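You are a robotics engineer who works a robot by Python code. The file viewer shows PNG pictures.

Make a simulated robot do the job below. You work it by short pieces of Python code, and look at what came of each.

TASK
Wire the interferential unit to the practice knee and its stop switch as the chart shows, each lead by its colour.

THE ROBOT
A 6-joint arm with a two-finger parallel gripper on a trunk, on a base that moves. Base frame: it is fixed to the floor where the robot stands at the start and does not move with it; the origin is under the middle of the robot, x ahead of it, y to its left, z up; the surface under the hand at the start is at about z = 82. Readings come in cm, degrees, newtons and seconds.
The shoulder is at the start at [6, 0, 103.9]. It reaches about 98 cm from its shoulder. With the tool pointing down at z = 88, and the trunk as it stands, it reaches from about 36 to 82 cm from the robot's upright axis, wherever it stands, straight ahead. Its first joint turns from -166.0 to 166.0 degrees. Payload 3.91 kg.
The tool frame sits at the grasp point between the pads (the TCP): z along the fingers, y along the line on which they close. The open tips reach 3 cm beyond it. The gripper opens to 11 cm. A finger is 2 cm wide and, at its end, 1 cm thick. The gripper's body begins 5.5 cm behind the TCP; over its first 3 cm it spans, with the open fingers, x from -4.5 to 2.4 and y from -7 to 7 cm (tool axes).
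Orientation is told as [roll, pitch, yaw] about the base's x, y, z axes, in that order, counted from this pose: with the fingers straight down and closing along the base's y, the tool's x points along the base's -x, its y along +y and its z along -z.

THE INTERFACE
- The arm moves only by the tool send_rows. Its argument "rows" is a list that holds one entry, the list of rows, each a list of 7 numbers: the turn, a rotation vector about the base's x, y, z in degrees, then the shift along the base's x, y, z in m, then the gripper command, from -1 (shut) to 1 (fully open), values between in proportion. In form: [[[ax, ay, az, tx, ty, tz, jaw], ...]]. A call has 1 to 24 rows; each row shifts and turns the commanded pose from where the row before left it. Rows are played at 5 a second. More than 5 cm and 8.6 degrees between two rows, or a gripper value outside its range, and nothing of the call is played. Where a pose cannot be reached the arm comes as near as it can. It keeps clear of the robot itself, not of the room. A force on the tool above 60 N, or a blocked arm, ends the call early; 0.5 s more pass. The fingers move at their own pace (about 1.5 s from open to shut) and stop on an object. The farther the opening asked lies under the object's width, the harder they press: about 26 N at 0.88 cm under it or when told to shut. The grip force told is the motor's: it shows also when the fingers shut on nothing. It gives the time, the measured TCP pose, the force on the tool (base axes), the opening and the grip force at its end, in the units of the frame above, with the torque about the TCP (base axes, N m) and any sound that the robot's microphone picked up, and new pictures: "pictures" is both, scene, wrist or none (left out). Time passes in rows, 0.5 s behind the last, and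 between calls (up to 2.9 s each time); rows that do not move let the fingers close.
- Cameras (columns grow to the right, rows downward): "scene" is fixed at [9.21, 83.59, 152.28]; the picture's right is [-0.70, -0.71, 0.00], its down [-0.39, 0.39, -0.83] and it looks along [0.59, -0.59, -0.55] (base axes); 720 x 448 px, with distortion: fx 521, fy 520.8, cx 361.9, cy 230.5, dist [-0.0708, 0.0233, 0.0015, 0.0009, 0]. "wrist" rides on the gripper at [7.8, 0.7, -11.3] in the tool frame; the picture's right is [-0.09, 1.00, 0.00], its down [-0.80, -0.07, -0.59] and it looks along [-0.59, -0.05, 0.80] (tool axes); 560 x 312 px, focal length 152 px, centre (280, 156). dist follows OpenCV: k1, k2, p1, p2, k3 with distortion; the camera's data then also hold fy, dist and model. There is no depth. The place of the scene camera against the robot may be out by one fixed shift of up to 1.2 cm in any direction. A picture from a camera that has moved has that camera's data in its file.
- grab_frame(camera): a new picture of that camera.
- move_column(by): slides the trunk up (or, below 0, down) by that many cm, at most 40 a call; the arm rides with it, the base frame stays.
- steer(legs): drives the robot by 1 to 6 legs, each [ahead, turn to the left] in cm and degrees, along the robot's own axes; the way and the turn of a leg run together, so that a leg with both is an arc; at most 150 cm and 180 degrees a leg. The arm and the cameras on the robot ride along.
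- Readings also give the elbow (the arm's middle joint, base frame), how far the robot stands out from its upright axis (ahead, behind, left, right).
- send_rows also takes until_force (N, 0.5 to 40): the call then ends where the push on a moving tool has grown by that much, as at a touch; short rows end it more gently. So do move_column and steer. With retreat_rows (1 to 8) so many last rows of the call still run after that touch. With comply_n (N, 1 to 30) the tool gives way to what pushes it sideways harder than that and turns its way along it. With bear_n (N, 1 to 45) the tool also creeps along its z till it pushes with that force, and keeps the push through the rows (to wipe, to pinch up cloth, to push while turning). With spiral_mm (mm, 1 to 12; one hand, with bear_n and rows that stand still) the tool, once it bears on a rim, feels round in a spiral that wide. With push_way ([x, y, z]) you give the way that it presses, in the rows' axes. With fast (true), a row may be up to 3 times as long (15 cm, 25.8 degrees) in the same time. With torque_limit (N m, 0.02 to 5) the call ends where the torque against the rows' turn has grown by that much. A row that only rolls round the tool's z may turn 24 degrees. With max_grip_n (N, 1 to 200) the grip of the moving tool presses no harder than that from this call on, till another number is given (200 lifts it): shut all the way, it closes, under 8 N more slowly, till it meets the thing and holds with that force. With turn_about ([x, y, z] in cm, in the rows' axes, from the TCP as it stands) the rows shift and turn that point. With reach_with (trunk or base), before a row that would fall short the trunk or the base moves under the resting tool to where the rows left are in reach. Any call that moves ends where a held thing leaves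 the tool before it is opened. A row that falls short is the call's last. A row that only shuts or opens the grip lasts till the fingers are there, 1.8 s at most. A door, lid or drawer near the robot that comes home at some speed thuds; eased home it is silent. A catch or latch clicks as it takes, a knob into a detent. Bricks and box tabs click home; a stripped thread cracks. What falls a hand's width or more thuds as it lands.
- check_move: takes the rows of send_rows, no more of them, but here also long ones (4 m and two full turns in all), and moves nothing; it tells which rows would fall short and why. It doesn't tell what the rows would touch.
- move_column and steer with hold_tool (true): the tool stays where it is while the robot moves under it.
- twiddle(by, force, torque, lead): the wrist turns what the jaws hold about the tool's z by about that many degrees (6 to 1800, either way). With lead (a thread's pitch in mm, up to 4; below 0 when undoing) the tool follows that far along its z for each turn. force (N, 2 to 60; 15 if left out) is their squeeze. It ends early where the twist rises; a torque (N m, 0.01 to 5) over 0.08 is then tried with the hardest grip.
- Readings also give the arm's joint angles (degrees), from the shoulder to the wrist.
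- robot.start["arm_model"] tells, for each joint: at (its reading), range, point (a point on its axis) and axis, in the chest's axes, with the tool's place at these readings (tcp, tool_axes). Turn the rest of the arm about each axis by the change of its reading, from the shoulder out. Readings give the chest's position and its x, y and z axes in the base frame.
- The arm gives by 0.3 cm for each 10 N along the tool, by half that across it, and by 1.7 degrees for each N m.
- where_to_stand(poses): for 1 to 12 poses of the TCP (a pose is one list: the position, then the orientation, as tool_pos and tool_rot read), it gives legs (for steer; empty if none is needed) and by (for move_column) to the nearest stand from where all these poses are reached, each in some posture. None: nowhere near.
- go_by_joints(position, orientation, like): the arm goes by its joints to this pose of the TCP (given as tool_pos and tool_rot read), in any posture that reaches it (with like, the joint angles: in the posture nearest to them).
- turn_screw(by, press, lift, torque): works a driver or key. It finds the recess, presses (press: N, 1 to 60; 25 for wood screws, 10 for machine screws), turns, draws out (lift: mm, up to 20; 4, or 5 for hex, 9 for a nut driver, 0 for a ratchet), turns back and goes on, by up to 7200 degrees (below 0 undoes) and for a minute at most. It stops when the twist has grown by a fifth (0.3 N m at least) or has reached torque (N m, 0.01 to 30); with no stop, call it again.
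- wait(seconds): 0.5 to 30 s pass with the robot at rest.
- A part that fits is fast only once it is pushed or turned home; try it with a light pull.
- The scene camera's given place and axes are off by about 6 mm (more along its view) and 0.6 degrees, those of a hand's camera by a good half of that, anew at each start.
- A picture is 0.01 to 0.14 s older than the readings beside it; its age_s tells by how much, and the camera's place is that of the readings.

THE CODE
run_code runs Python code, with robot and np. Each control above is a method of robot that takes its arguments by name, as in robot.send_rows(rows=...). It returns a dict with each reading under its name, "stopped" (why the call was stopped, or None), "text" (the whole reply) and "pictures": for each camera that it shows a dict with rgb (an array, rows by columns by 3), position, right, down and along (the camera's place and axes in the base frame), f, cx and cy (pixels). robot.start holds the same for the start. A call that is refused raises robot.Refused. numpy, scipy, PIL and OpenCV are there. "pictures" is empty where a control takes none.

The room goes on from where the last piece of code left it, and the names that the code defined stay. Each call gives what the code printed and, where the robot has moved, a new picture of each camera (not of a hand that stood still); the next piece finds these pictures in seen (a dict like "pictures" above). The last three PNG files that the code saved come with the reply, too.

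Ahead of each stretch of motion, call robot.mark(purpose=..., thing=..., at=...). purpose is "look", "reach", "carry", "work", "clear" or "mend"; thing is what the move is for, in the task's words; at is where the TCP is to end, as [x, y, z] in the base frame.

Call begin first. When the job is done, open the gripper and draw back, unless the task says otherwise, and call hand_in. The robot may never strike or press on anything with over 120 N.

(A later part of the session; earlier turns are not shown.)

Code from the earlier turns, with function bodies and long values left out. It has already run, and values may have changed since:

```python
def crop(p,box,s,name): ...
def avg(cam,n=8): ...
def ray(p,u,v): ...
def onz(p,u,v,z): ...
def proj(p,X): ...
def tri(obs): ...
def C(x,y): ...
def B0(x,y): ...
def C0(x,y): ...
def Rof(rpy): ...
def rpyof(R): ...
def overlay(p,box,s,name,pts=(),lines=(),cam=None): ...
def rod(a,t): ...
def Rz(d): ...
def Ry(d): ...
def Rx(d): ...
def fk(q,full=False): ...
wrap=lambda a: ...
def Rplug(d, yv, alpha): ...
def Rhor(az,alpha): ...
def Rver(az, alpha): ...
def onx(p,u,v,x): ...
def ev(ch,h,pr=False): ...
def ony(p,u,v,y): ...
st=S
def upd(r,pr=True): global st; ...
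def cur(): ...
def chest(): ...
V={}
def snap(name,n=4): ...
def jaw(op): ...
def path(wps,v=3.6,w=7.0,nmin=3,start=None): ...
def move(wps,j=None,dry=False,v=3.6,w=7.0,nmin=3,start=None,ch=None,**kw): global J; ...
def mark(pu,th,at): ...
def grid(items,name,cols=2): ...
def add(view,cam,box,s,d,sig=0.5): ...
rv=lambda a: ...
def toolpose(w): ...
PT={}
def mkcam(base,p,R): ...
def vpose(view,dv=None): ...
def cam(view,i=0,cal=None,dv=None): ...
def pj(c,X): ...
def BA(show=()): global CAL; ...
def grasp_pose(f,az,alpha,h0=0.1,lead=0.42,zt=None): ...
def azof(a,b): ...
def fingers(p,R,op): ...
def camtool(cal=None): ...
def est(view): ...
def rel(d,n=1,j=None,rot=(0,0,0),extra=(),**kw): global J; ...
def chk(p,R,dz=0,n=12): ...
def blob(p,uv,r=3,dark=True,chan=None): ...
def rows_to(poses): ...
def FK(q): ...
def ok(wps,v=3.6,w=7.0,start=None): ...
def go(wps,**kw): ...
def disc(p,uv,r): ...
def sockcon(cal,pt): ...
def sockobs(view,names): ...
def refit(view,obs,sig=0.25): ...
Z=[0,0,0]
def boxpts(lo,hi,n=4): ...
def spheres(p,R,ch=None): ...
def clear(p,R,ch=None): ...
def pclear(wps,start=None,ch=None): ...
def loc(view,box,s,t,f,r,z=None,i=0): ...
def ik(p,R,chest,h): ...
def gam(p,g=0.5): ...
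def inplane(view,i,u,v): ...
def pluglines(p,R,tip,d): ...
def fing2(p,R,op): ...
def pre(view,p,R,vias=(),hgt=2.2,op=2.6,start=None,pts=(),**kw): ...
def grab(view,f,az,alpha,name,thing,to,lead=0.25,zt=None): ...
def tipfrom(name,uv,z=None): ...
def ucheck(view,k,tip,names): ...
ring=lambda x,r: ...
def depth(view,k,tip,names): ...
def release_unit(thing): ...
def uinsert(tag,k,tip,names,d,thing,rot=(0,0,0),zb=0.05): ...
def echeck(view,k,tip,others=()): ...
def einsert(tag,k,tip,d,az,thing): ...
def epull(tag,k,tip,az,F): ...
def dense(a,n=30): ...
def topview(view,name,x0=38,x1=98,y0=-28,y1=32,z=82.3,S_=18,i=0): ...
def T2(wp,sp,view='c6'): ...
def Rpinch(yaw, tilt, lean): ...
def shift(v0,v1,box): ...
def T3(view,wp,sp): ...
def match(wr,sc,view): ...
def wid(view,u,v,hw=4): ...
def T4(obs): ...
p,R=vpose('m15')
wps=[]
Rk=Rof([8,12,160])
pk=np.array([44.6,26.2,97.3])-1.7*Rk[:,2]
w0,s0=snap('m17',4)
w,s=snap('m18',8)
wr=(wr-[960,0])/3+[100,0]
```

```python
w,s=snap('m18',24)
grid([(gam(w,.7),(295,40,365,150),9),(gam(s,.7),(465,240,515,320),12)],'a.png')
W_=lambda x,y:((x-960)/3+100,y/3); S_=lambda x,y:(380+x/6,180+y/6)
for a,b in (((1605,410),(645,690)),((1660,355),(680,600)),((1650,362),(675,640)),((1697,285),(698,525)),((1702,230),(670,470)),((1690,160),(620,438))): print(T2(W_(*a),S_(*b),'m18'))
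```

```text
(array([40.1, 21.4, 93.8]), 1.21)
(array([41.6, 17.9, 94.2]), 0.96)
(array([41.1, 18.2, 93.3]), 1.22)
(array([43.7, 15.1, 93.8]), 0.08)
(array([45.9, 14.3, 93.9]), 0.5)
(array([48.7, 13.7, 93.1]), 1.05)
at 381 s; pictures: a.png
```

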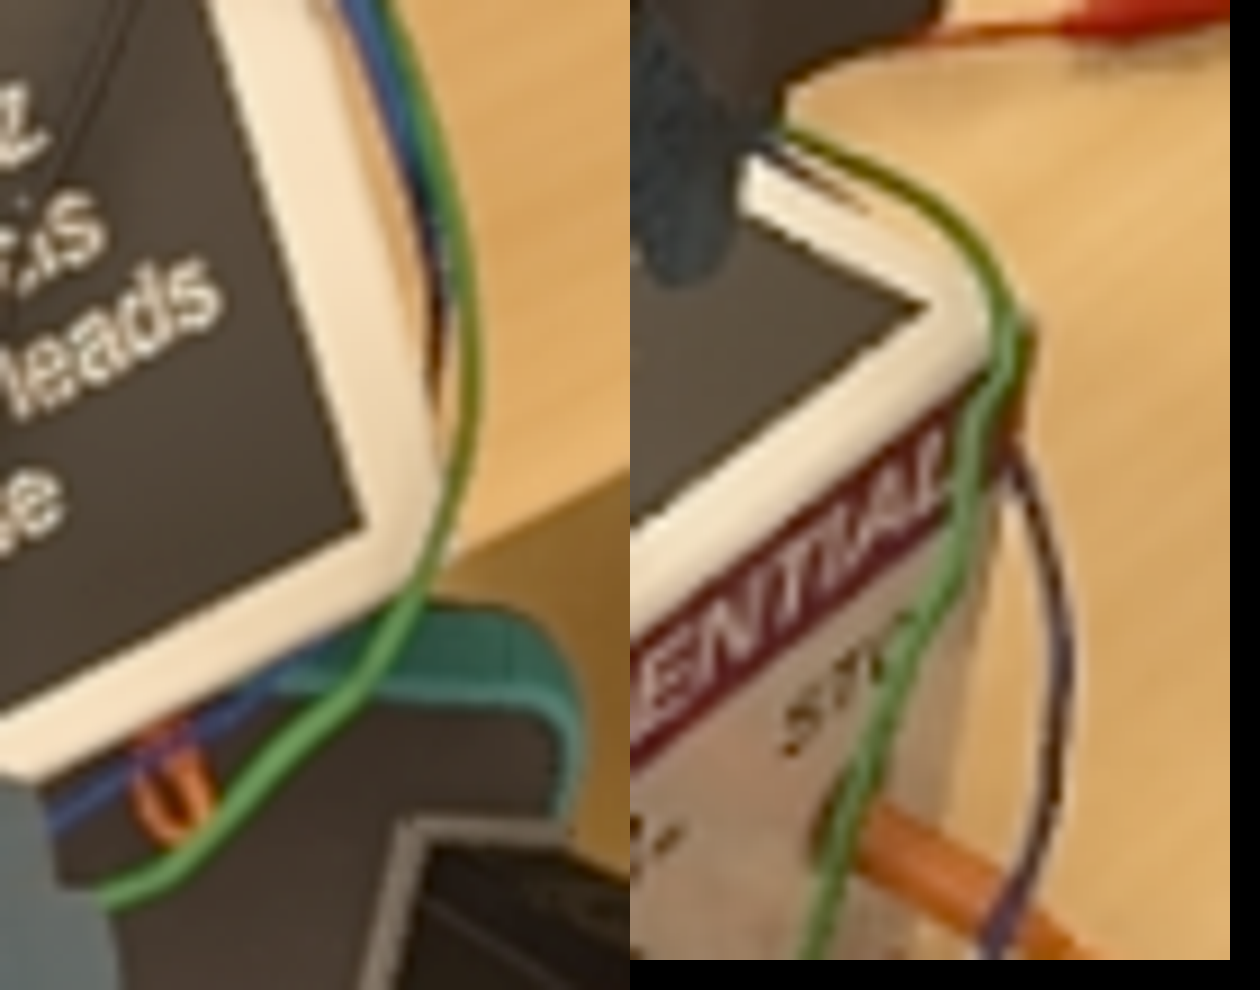

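```python
t,f,r_,az=loc('m18',(380,180),6,(840,349),(815,355),(727,373),i=1)
pg,Rg=grasp_pose(f,az,50,h0=0,lead=0.22); print(pg,clear(pg,Rg),ik(pg,Rg,*chest()))
mark('reach','red lead free plug',pg)
vias=[([47,16,106],Rof([3,10,135])),([53,0,103],Rof([0,18,100])),(pg+[-1,0.5,8],Rof([0,35,az+185]))]
pre('p10',pg,Rg,vias=vias,start=est('m18'),pts=[t,f,r_],v=3,op=2.6)
crop(V['p10'][1],(340,160,560,380),6,'b.png')
```

```text
t,f,r [ 52.7  -11.29  82.57] [ 53.169 -10.24   82.57 ] [54.907 -6.774 82.57 ] az -116.04639505428686 len 1.1494489560316665 5.026166758475901
[54.449 -7.622 84.911] {'table': (4.6, 'body')} (array([ 65.828,  40.636, 102.   , -43.517,  61.495, -40.549]), np.float64(44.99971789262945))
{}
rows 19 min margin 24.7
stop: None | pos [54.38, -7.65, 87.21] rot [-0.2, 40.2, 63.9] F [-0.2, 0.1, -0.6] M [-0.03, 0.01, -0.01] open 2.68 0.1 q [65.7, 38.3, 0.0, 102.0, -42.8, 63.2, -42.2] chest [3.16, 5.03, 99.82] {"joints allow a turn about the tool's z of": [210.0, -130.0]}
err [-0.069 -0.028  0.099] [-0.247 -0.05   0.075]
at 385 s; pictures: scene, wrist, a.png, b.png
```

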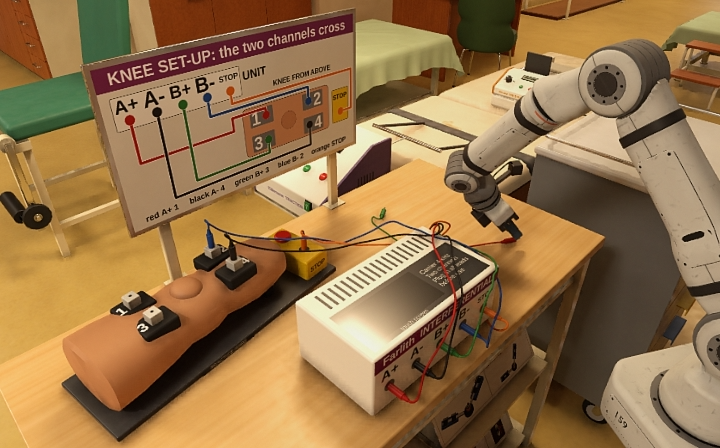

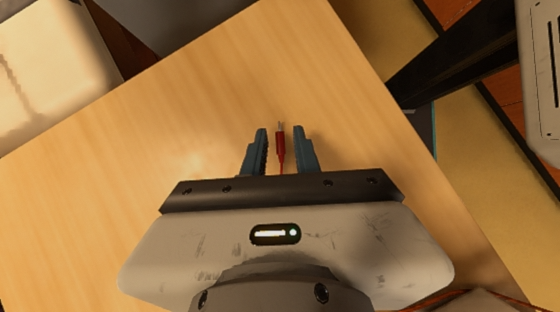

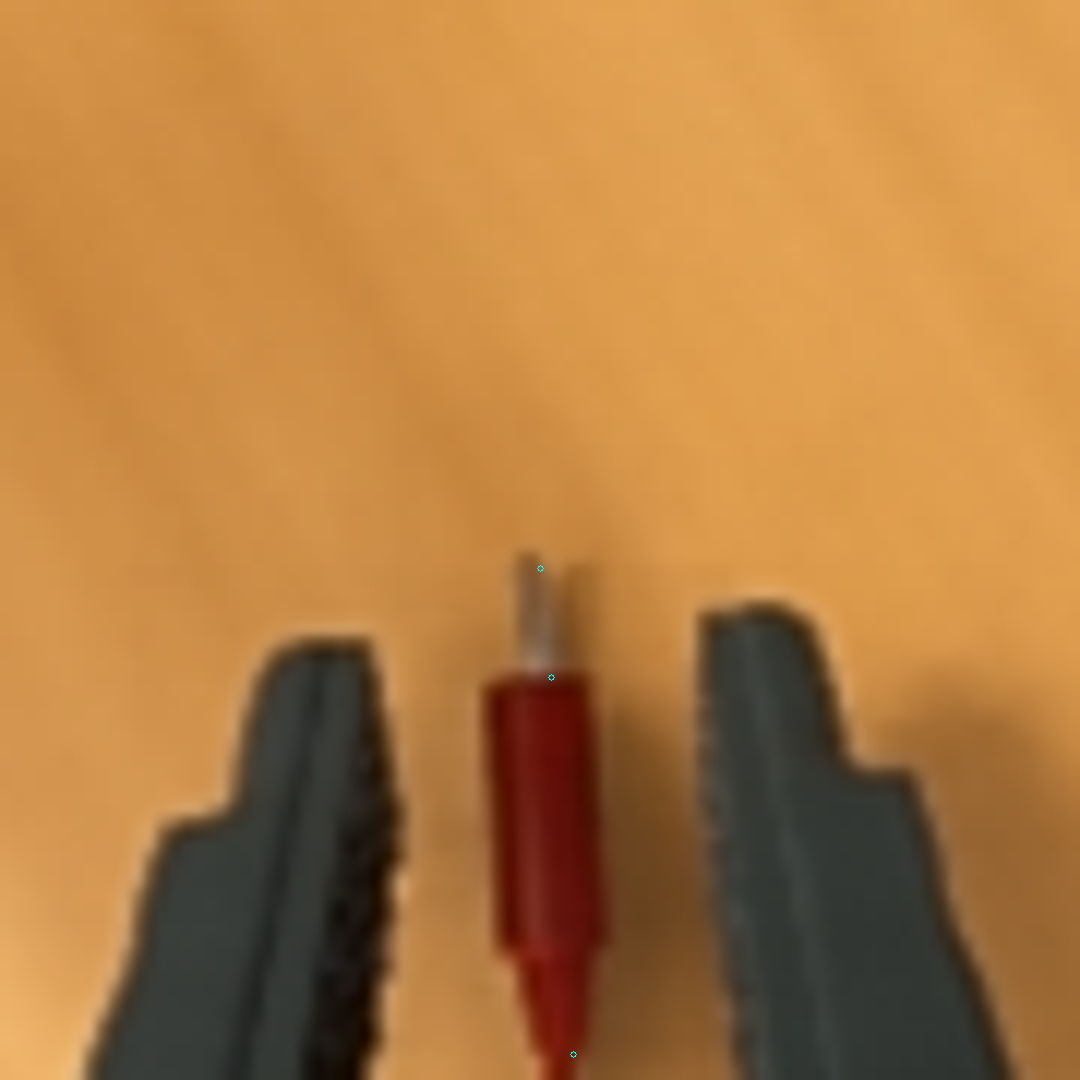

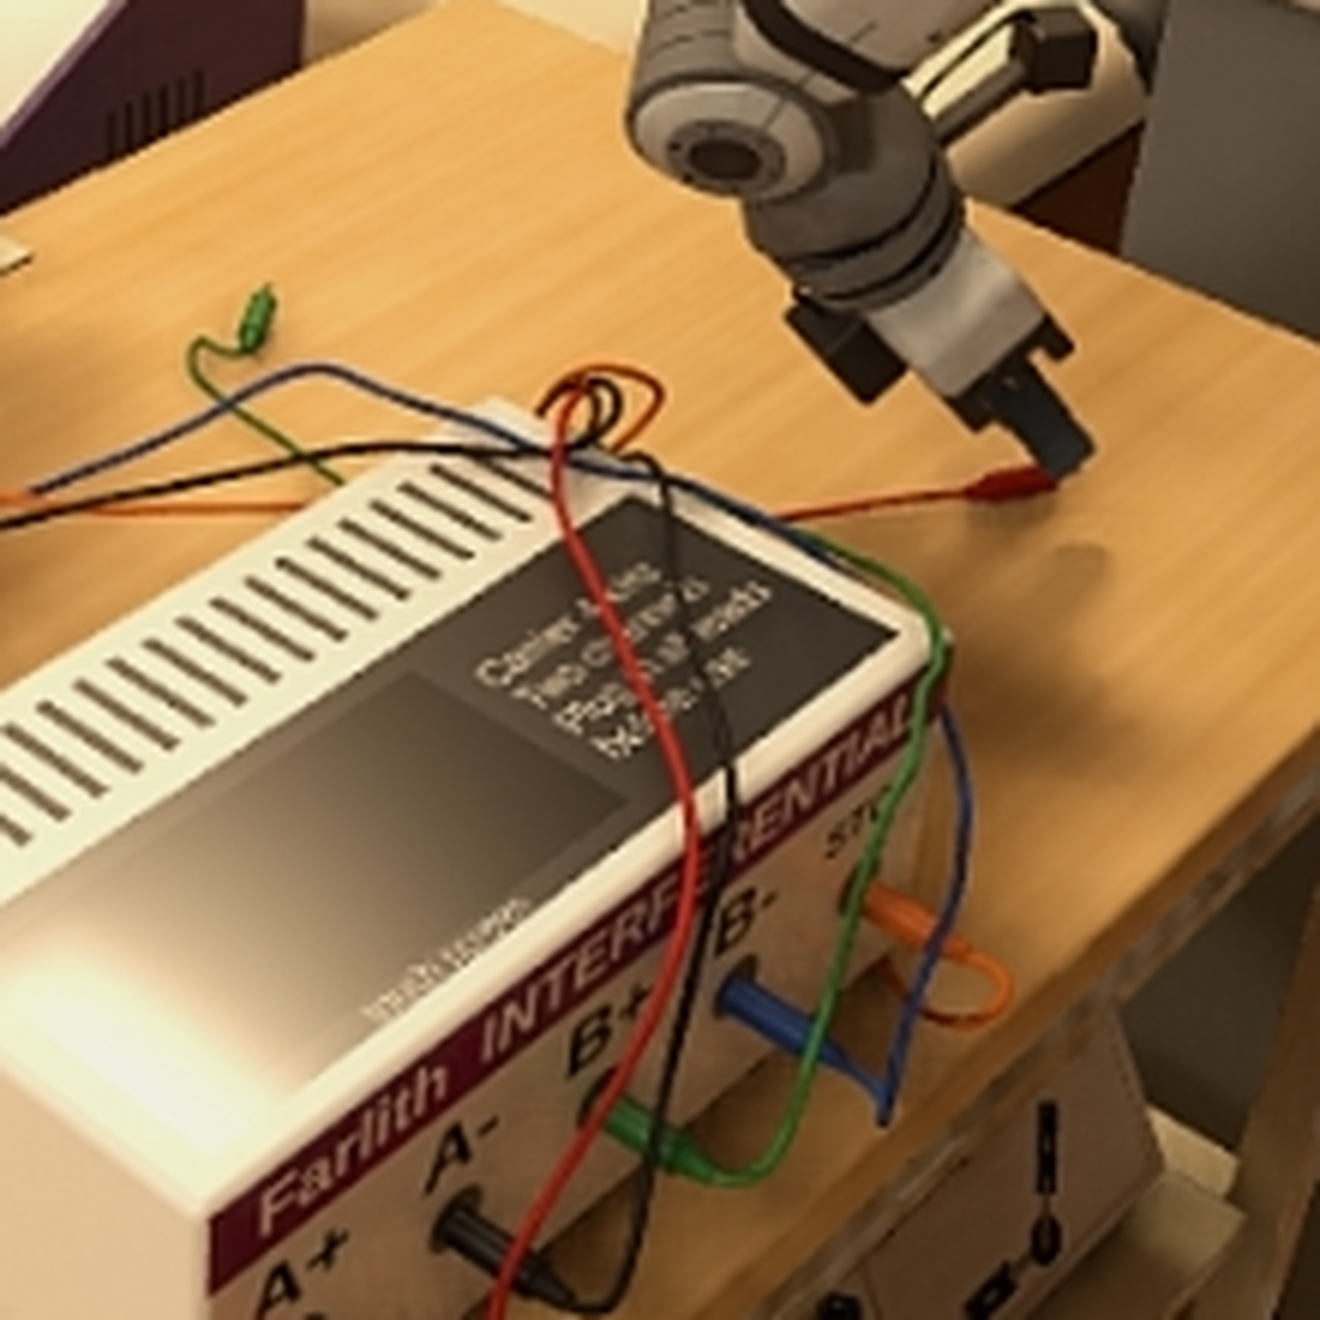

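```python
t,f,r_,az=loc('p10',(235,75),12,(530,552),(538,680),(560,1058))
grab('p10',f,az,50,'g10','red lead plug to electrode 1',PT['e1']+[-2.2,-0.8,3],lead=0.2)
```

```text
t,f,r [ 52.706 -11.49   82.57 ] [ 53.302 -10.287  82.57 ] [55.047 -6.803 82.57 ] az -116.52893564824409 len 1.3429370935536504 5.239132863543818
rows 4 min margin 44.9
stop: None | pos [54.78, -7.84, 85.25] rot [0.3, 39.9, 63.8] F [0.2, -0.7, -0.6] M [0.01, 0.01, 0.0] open 2.68 0.0 q [65.9, 40.7, 0.0, 101.2, -42.8, 62.3, -41.3] chest [3.17, 5.03, 99.82] {"joints allow a turn about the tool's z of": [210.0, -130.0]}
err [ 0.185 -0.143 -0.011] [0.192 0.162 0.136]
stop: None | pos [54.64, -7.65, 84.96] rot [0.3, 39.9, 63.8] F [0.7, -0.1, 1.5] M [0.0, 0.03, -0.01] open 2.69 0.5 q [65.8, 41.0, 0.0, 101.2, -42.9, 62.0, -41.0] chest [3.16, 5.04, 99.81] {"joints allow a turn about the tool's z of": [210.0, -130.0], 'a touch in row 5; it went on from row 8': ''}
aim [54.595 -7.697 84.911]
stop: None | pos [54.65, -7.64, 84.96] rot [0.3, 39.9, 63.8] F [1.1, -0.2, 0.8] M [0.0, 0.0, -0.02] open 1.05 26.1 q [65.8, 41.0, 0.0, 101.2, -43.0, 62.0, -41.0] chest [3.17, 5.04, 99.82] {'mean force': [0.66, 0.02, 0.57], "joints allow a turn about the tool's z of": [210.0, -130.0]}
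stop: None | pos [54.6, -7.73, 86.48] rot [0.3, 39.9, 63.8] F [-0.8, 0.8, 0.1] M [-0.02, 0.02, -0.01] open 1.05 26.2 q [65.9, 39.3, 0.0, 101.2, -42.4, 63.2, -42.3] chest [3.15, 5.04, 99.82] {"joints allow a turn about the tool's z of": [210.0, -130.0]}
scene box (np.int64(487), np.int64(209), np.int64(547), np.int64(259))
at 390 s; pictures: scene, wrist, a.png, b.png
```

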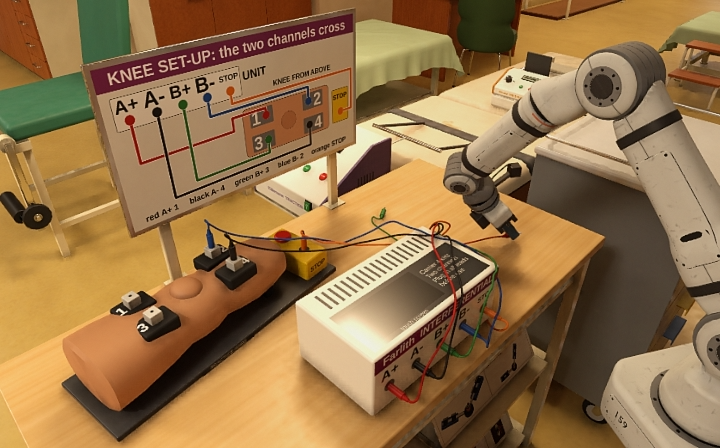

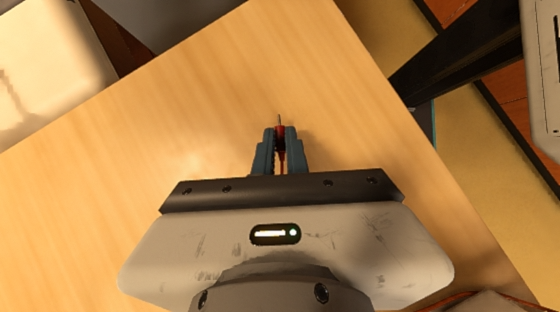

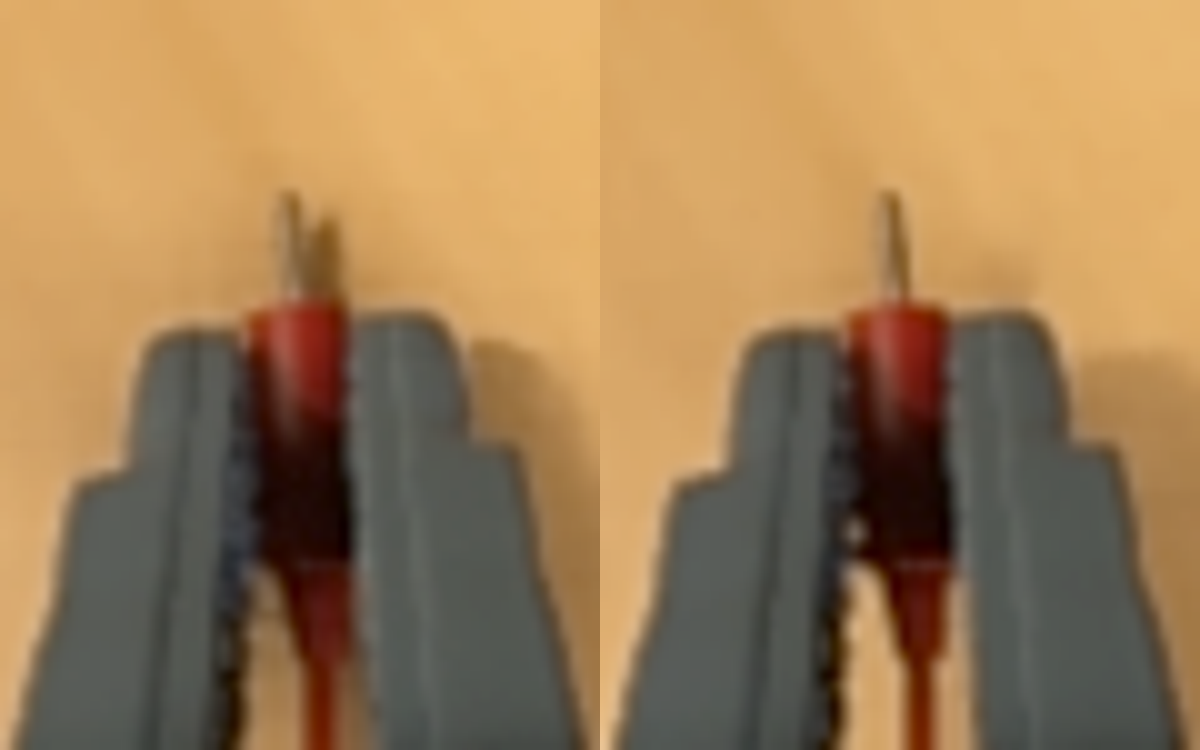

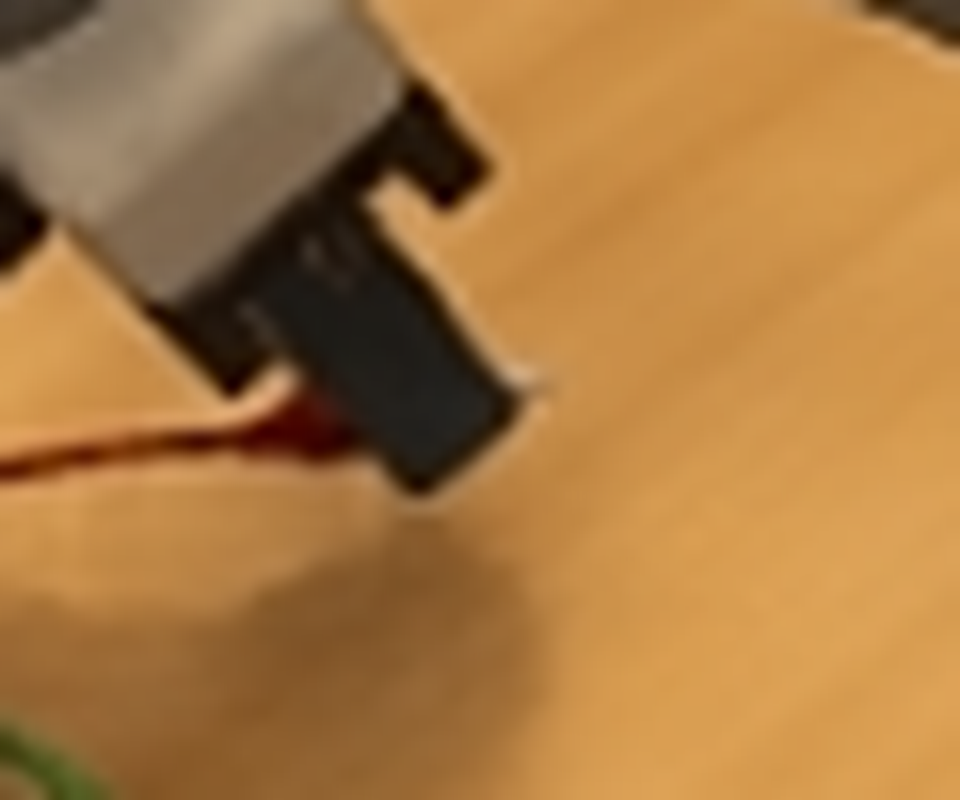

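```python
tip=tipfrom('g10',(278.85,114.1))
c2_=np.array([6.45,10.65,99.8])
for a in (0,10,20,30):
    R=Rver(a,50); pe=PT['e1']-R@tip; print(a,ik(pe,R,c2_,59.5),clear(pe,R,c2_))
Re=Rver(12,50); pe=PT['e1']-Re@tip
mark('carry','red lead plug to electrode 1',pe)
wps=[([55,-11,97],Rof([0,22,58])),([57,-10,110],Rof([0,0,45])),([59,-3,120],Rof([0,-10,25]))]
print(pclear(wps)); go(wps,v=3.0)
r=robot.steer(legs=[[6.5,0]]); upd(r)
w,s=snap('d1',6); crop(s,(260,20,580,400),4,'a.png'); crop(gam(w,.8),(60,0,460,180),3,'b.png')
```

```text
tip [ 1.789 -0.039  4.539]
0 (array([ 15.591,  58.054,  44.887, -46.573,  47.014,  67.514]), np.float64(9.925125168390139)) {}
10 (array([ 17.564,  53.622,  53.568, -43.842,  35.803,  59.748]), np.float64(15.639034266265838)) {}
20 (array([ 19.871,  50.917,  58.803, -35.436,  26.349,  45.437]), np.float64(19.6866329629958)) {}
30 (array([ 22.403,  49.572,  61.385, -16.078,  19.982,  19.731]), np.float64(21.846135414451183)) {}
{}
rows 15 min margin 33.8
stop: None | pos [59.12, -2.81, 119.98] rot [0.2, -10.0, 24.7] F [0.3, 1.0, 0.0] M [-0.05, 0.04, 0.0] open 1.05 25.9 q [75.8, 16.1, 0.0, 75.2, 6.7, 81.3, -41.7] chest [3.17, 5.03, 99.82] {"joints allow a turn about the tool's z of": [210.0, -130.0]}
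err [ 0.12  0.19 -0.02] [ 0.179  0.083 -0.265]
stop: None | pos [62.43, 2.59, 120.05] rot [0.2, -10.0, 24.7] F [-0.9, -0.8, 0.6] M [0.01, -0.01, -0.01] open 1.05 25.8 q [75.8, 16.1, 0.0, 75.2, 6.7, 81.3, -41.7] chest [6.38, 10.69, 99.91] {}
at 395 s; pictures: scene, wrist, a.png, b.png
```

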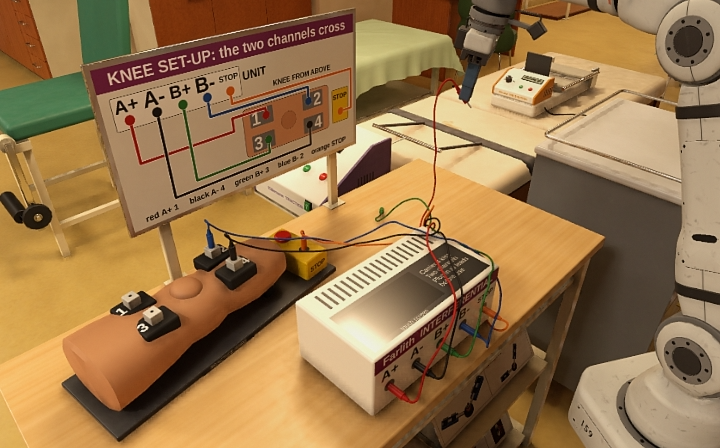

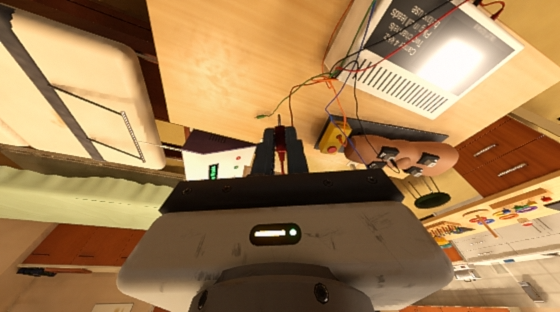

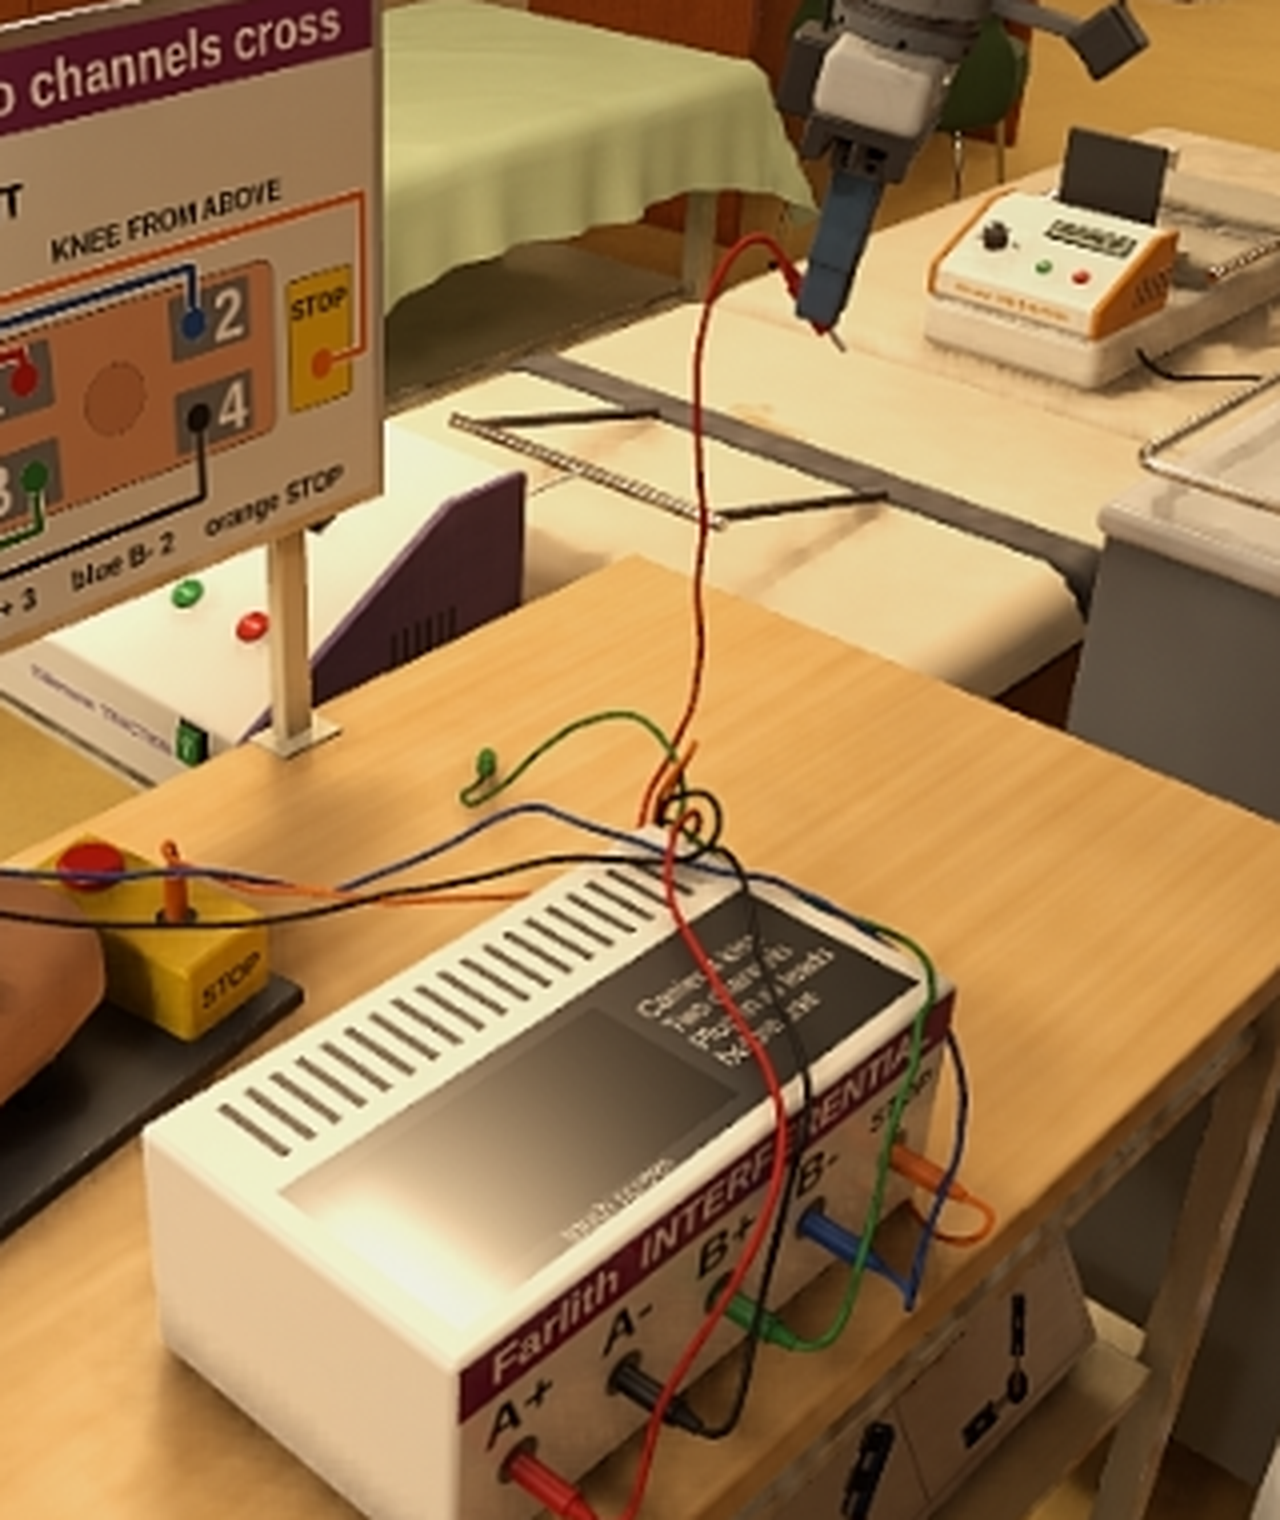

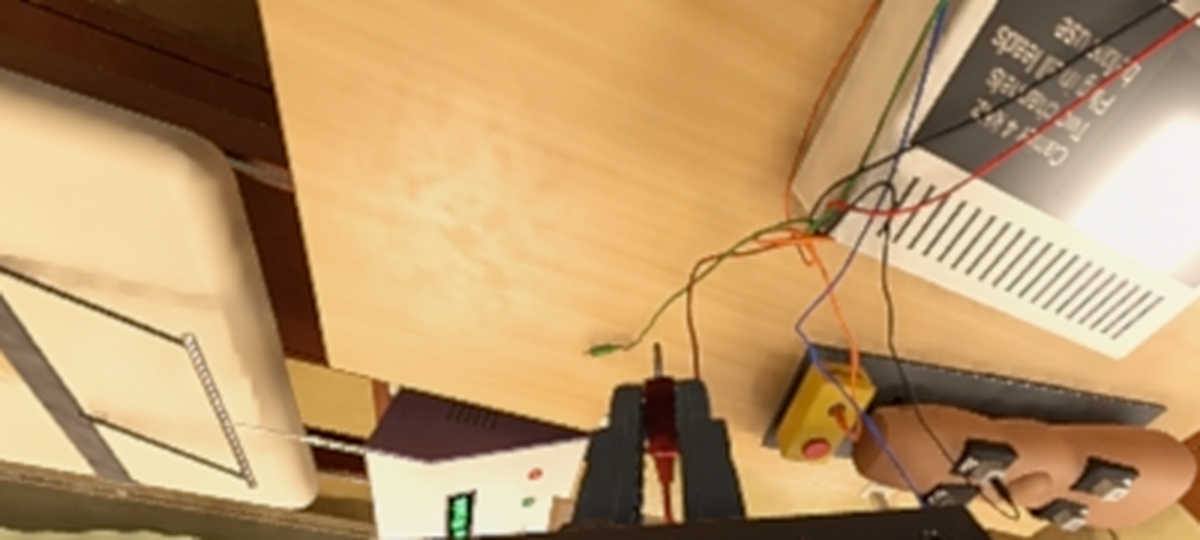

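```python
wps=[([62,17,128],Rof([0,-16,8])),([62,36,128],Rof([0,-24,0]))]
print(pclear(wps)); go(wps,v=2.8)
w,s=snap('d2',6); crop(s,(180,40,540,400),4,'a.png'); crop(gam(w,.8),(0,0,400,180),3,'b.png')
```

```text
{}
rows 15 min margin 29.7
stop: None | pos [61.87, 36.11, 127.99] rot [-0.1, -24.3, 0.1] F [-0.4, 0.1, -0.3] M [-0.01, 0.03, -0.02] open 1.05 25.8 q [34.6, 12.4, 0.0, 70.0, -10.3, 75.6, 25.3] chest [6.36, 10.68, 99.91] {"joints allow a turn about the tool's z of": [140.0, -190.0]}
err [-0.13  0.11 -0.01] [-0.091 -0.3    0.059]
at 399 s; pictures: scene, wrist, a.png, b.png
```

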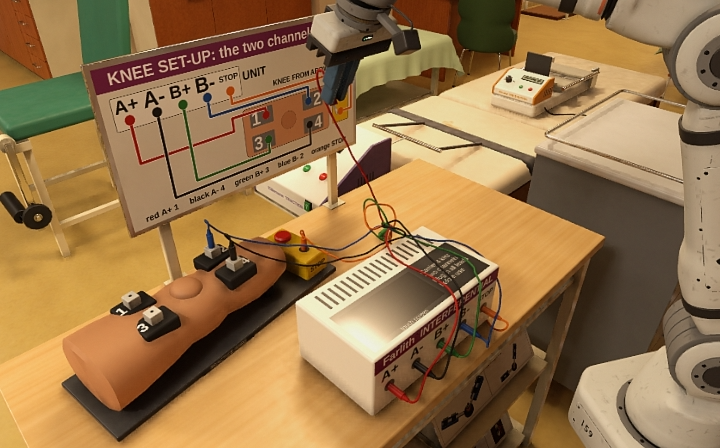

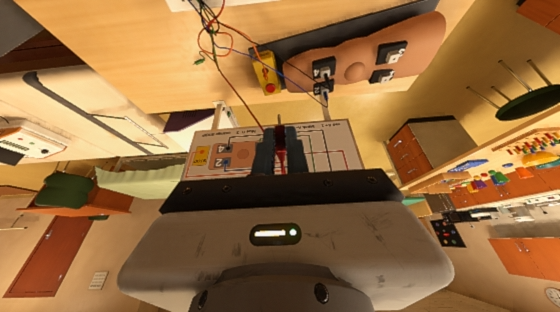

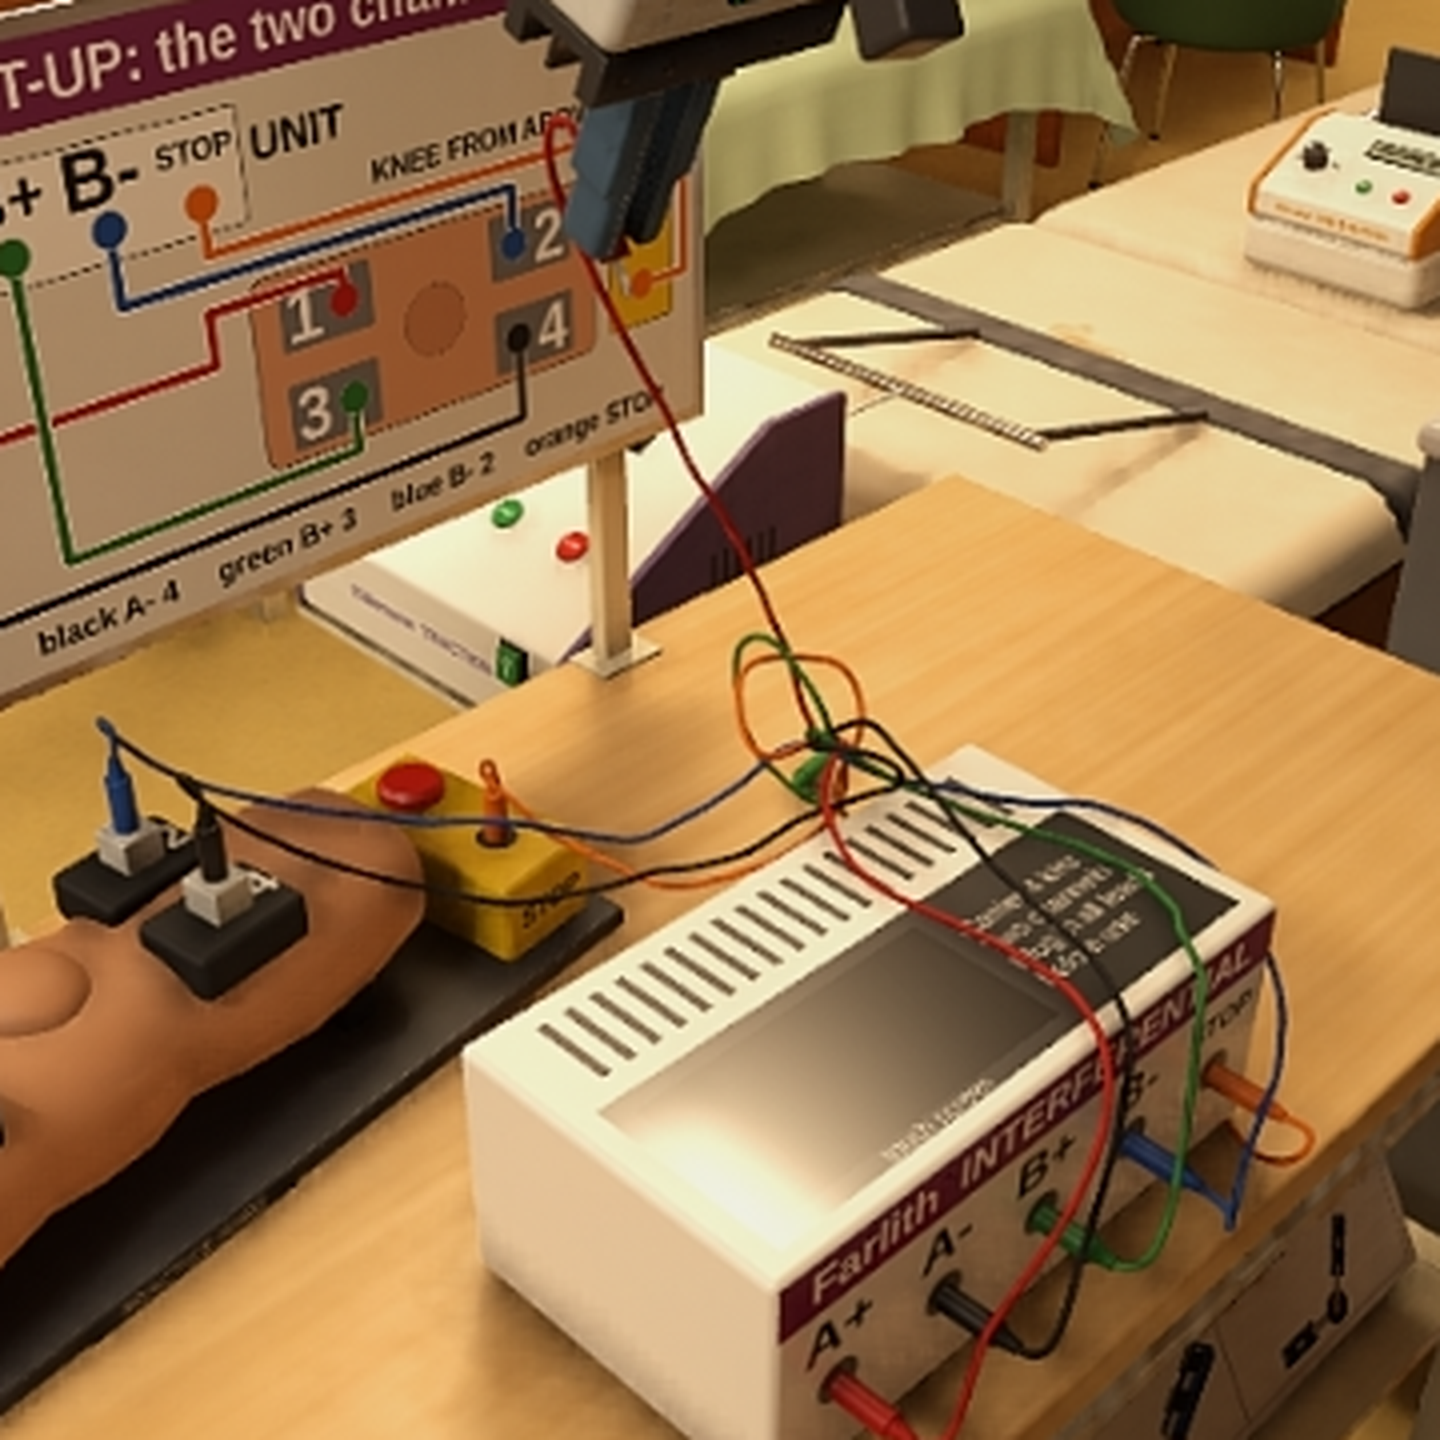

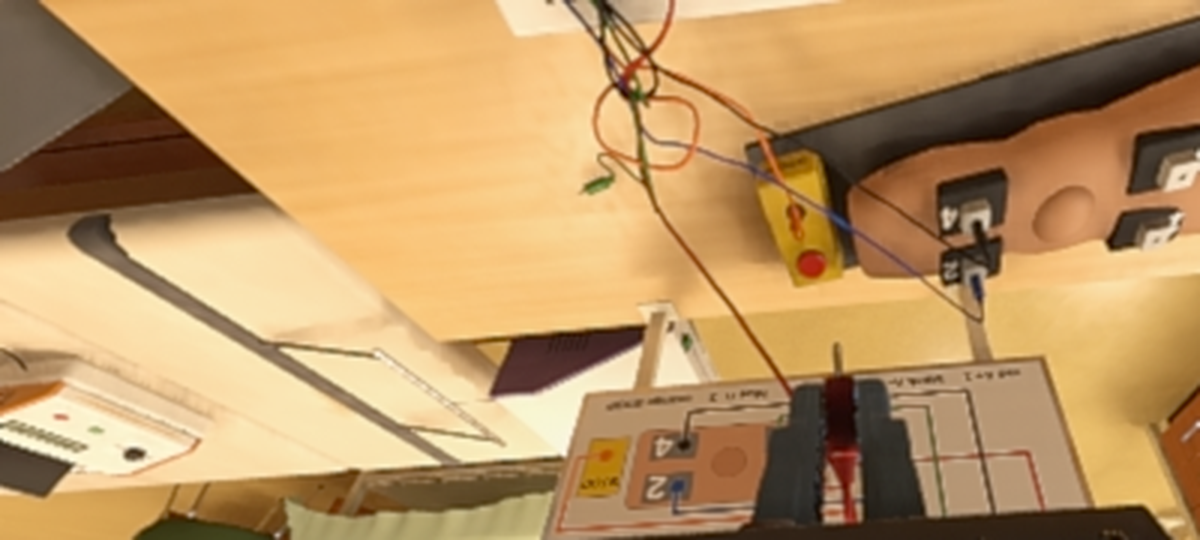

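```python
w,s=snap('d2',24)
crop(gam(w,.8),(170,0,260,90),13,'a.png'); crop(gam(s,.7),(350,185,430,265),15,'b.png')
W_=lambda x,y:(x/3,y/3); S_=lambda x,y:(180+x/4,40+y/4)
for n,a,b in (('tangle',(638,92),(822,742)),('green apex',(655,205),(752,637)),('plug',(598,185),(808,772))): print(n,T2(W_(*a),S_(*b),'d2'))
p,R=vpose('d2'); print(p+R@[-2.3,0,1.1])
```

```text
tangle (array([63.4, 23.1, 97.1]), 0.18)
green apex (array([69.5, 22.1, 99.9]), 0.08)
plug (array([76.5,  9.6, 82.3]), 0.3)
[ 64.372  36.132 127.878]
at 399 s; pictures: a.png, b.png
```

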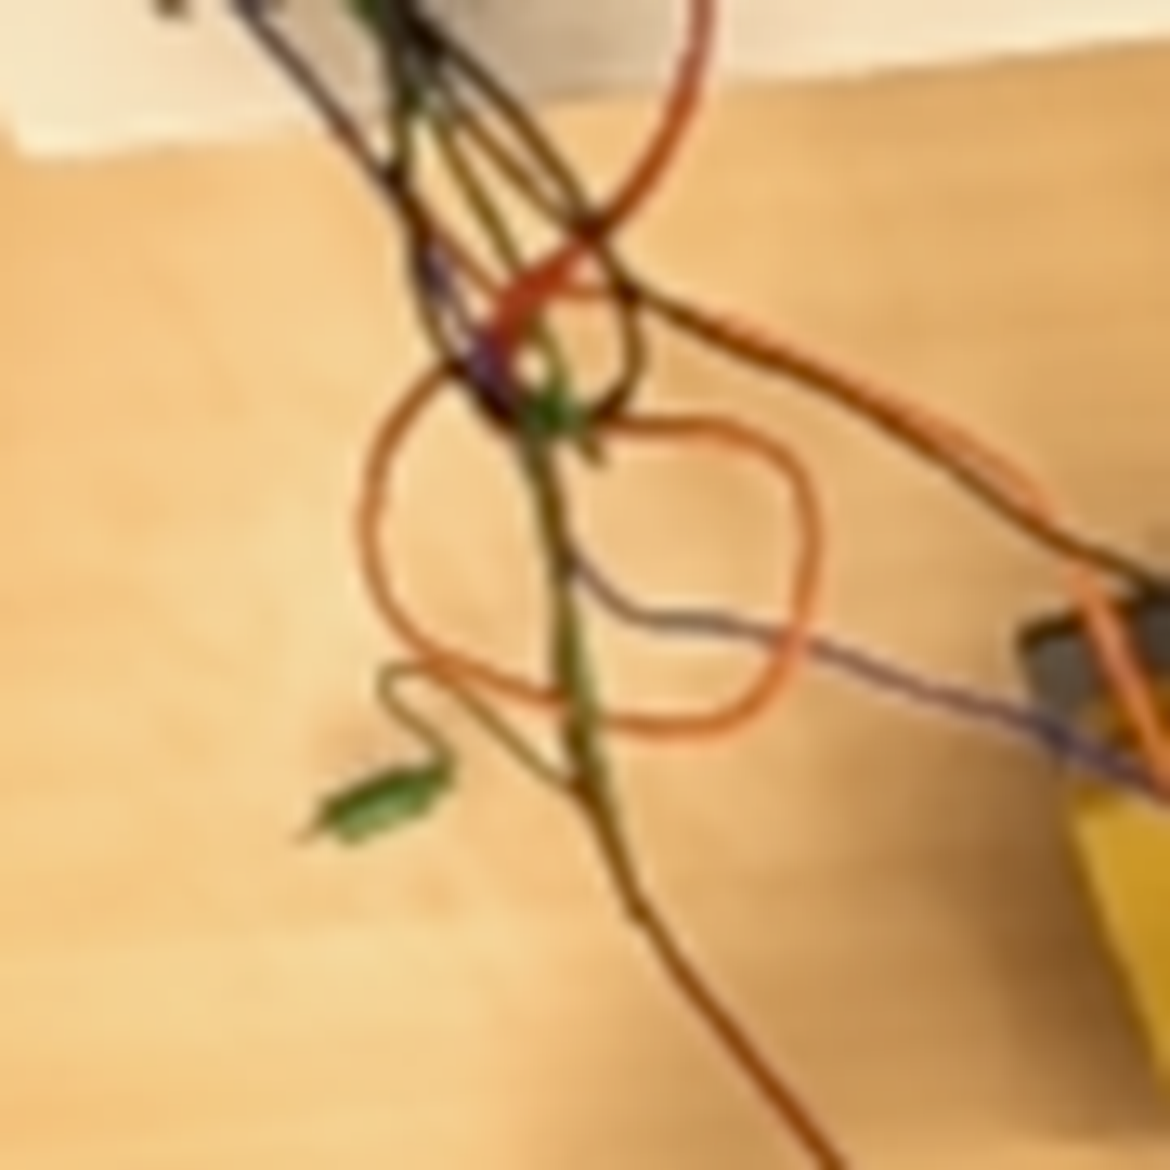

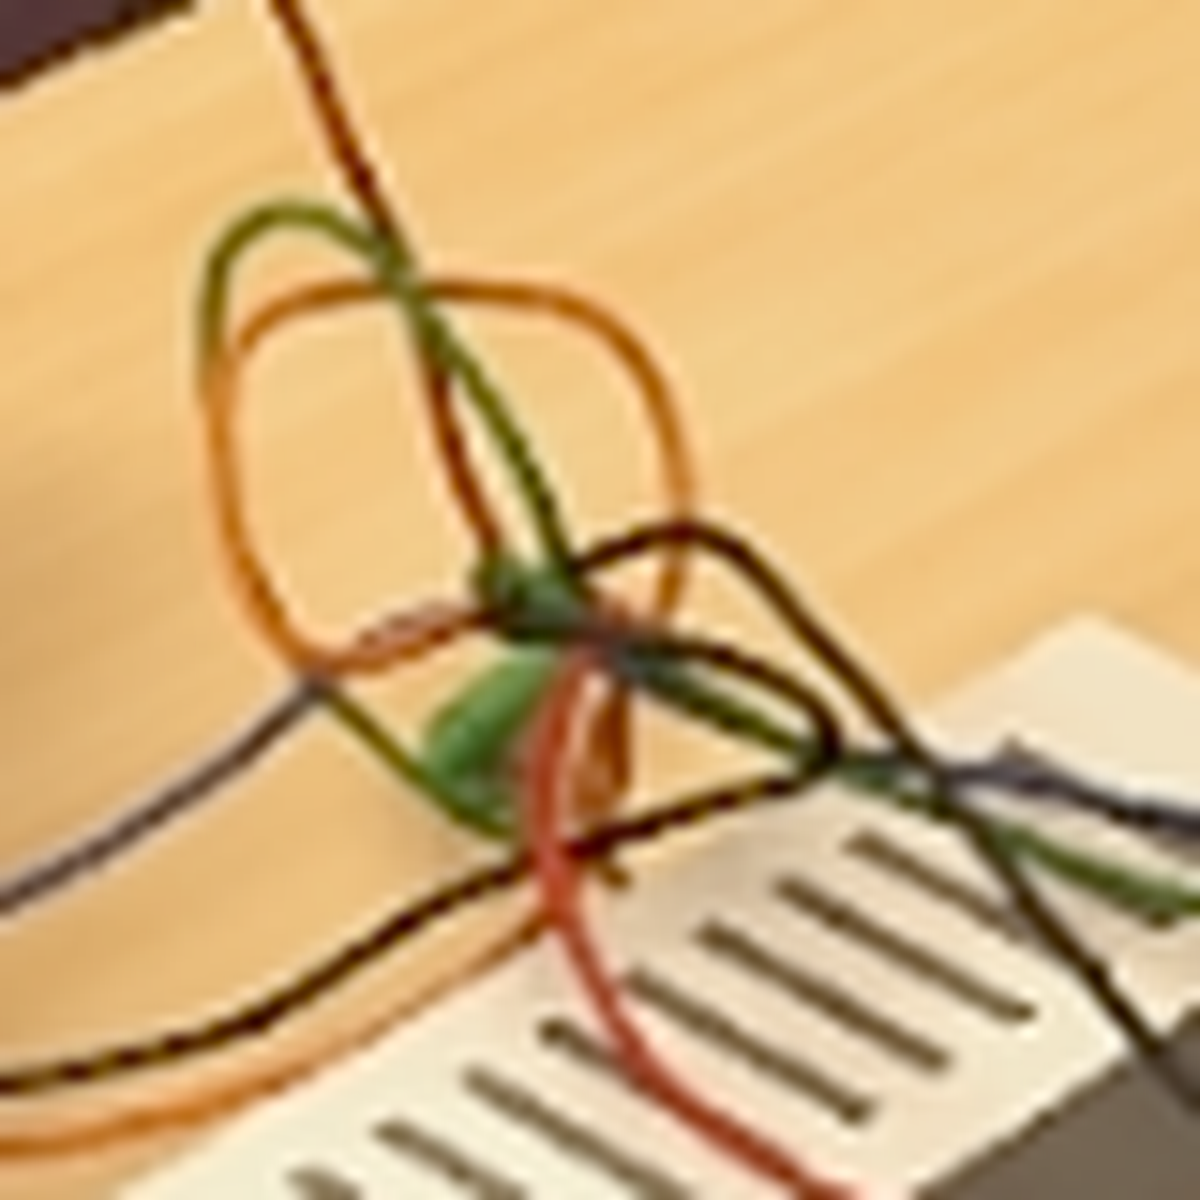

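```python
wps=[([67,48,122],Rof([0,-34,3])),([73,59,111],Rof([0,-45,8]))]
print(pclear(wps)); go(wps,v=2.8)
w,s=snap('d3',4); crop(s,(100,100,540,420),3,'c.png')
if np.linalg.norm(st['contact_force'])<2.5:
    wps=[(pe+[-0.7,-1,5],Re),(pe+[0,0,1.2],Re)]; go(wps,v=1.5,until_force=4)
w,s=snap('d4',6); crop(s,(60,130,540,430),3,'a.png'); crop(gam(w,.8),(0,0,400,180),3,'b.png')
```

```text
{}
rows 14 min margin 24.9
stop: None | pos [73.2, 58.94, 110.92] rot [-0.2, -44.7, 8.2] F [-0.1, -0.5, -0.5] M [0.03, -0.02, -0.02] open 1.05 26.4 q [19.5, 37.4, 0.0, 64.2, -32.8, 43.2, 48.8] chest [6.37, 10.69, 99.91] {"joints allow a turn about the tool's z of": [120.0, -220.0]}
err [ 0.2  -0.06 -0.08] [-0.183  0.277  0.059]
rows 11 min margin 15.8
stop: None | pos [77.59, 65.91, 101.3] rot [0.4, -50.0, 11.3] F [-0.5, -0.6, -0.9] M [0.06, 0.0, 0.0] open 1.05 26.2 q [17.8, 52.5, 0.0, 53.7, -41.3, 35.1, 56.2] chest [6.38, 10.68, 99.91] {"joints allow a turn about the tool's z of": [110.0, -230.0]}
err [-0.128  0.059  0.09 ] [ 0.252  0.052 -0.394]
at 408 s; pictures: scene, wrist, c.png, a.png, b.png
```

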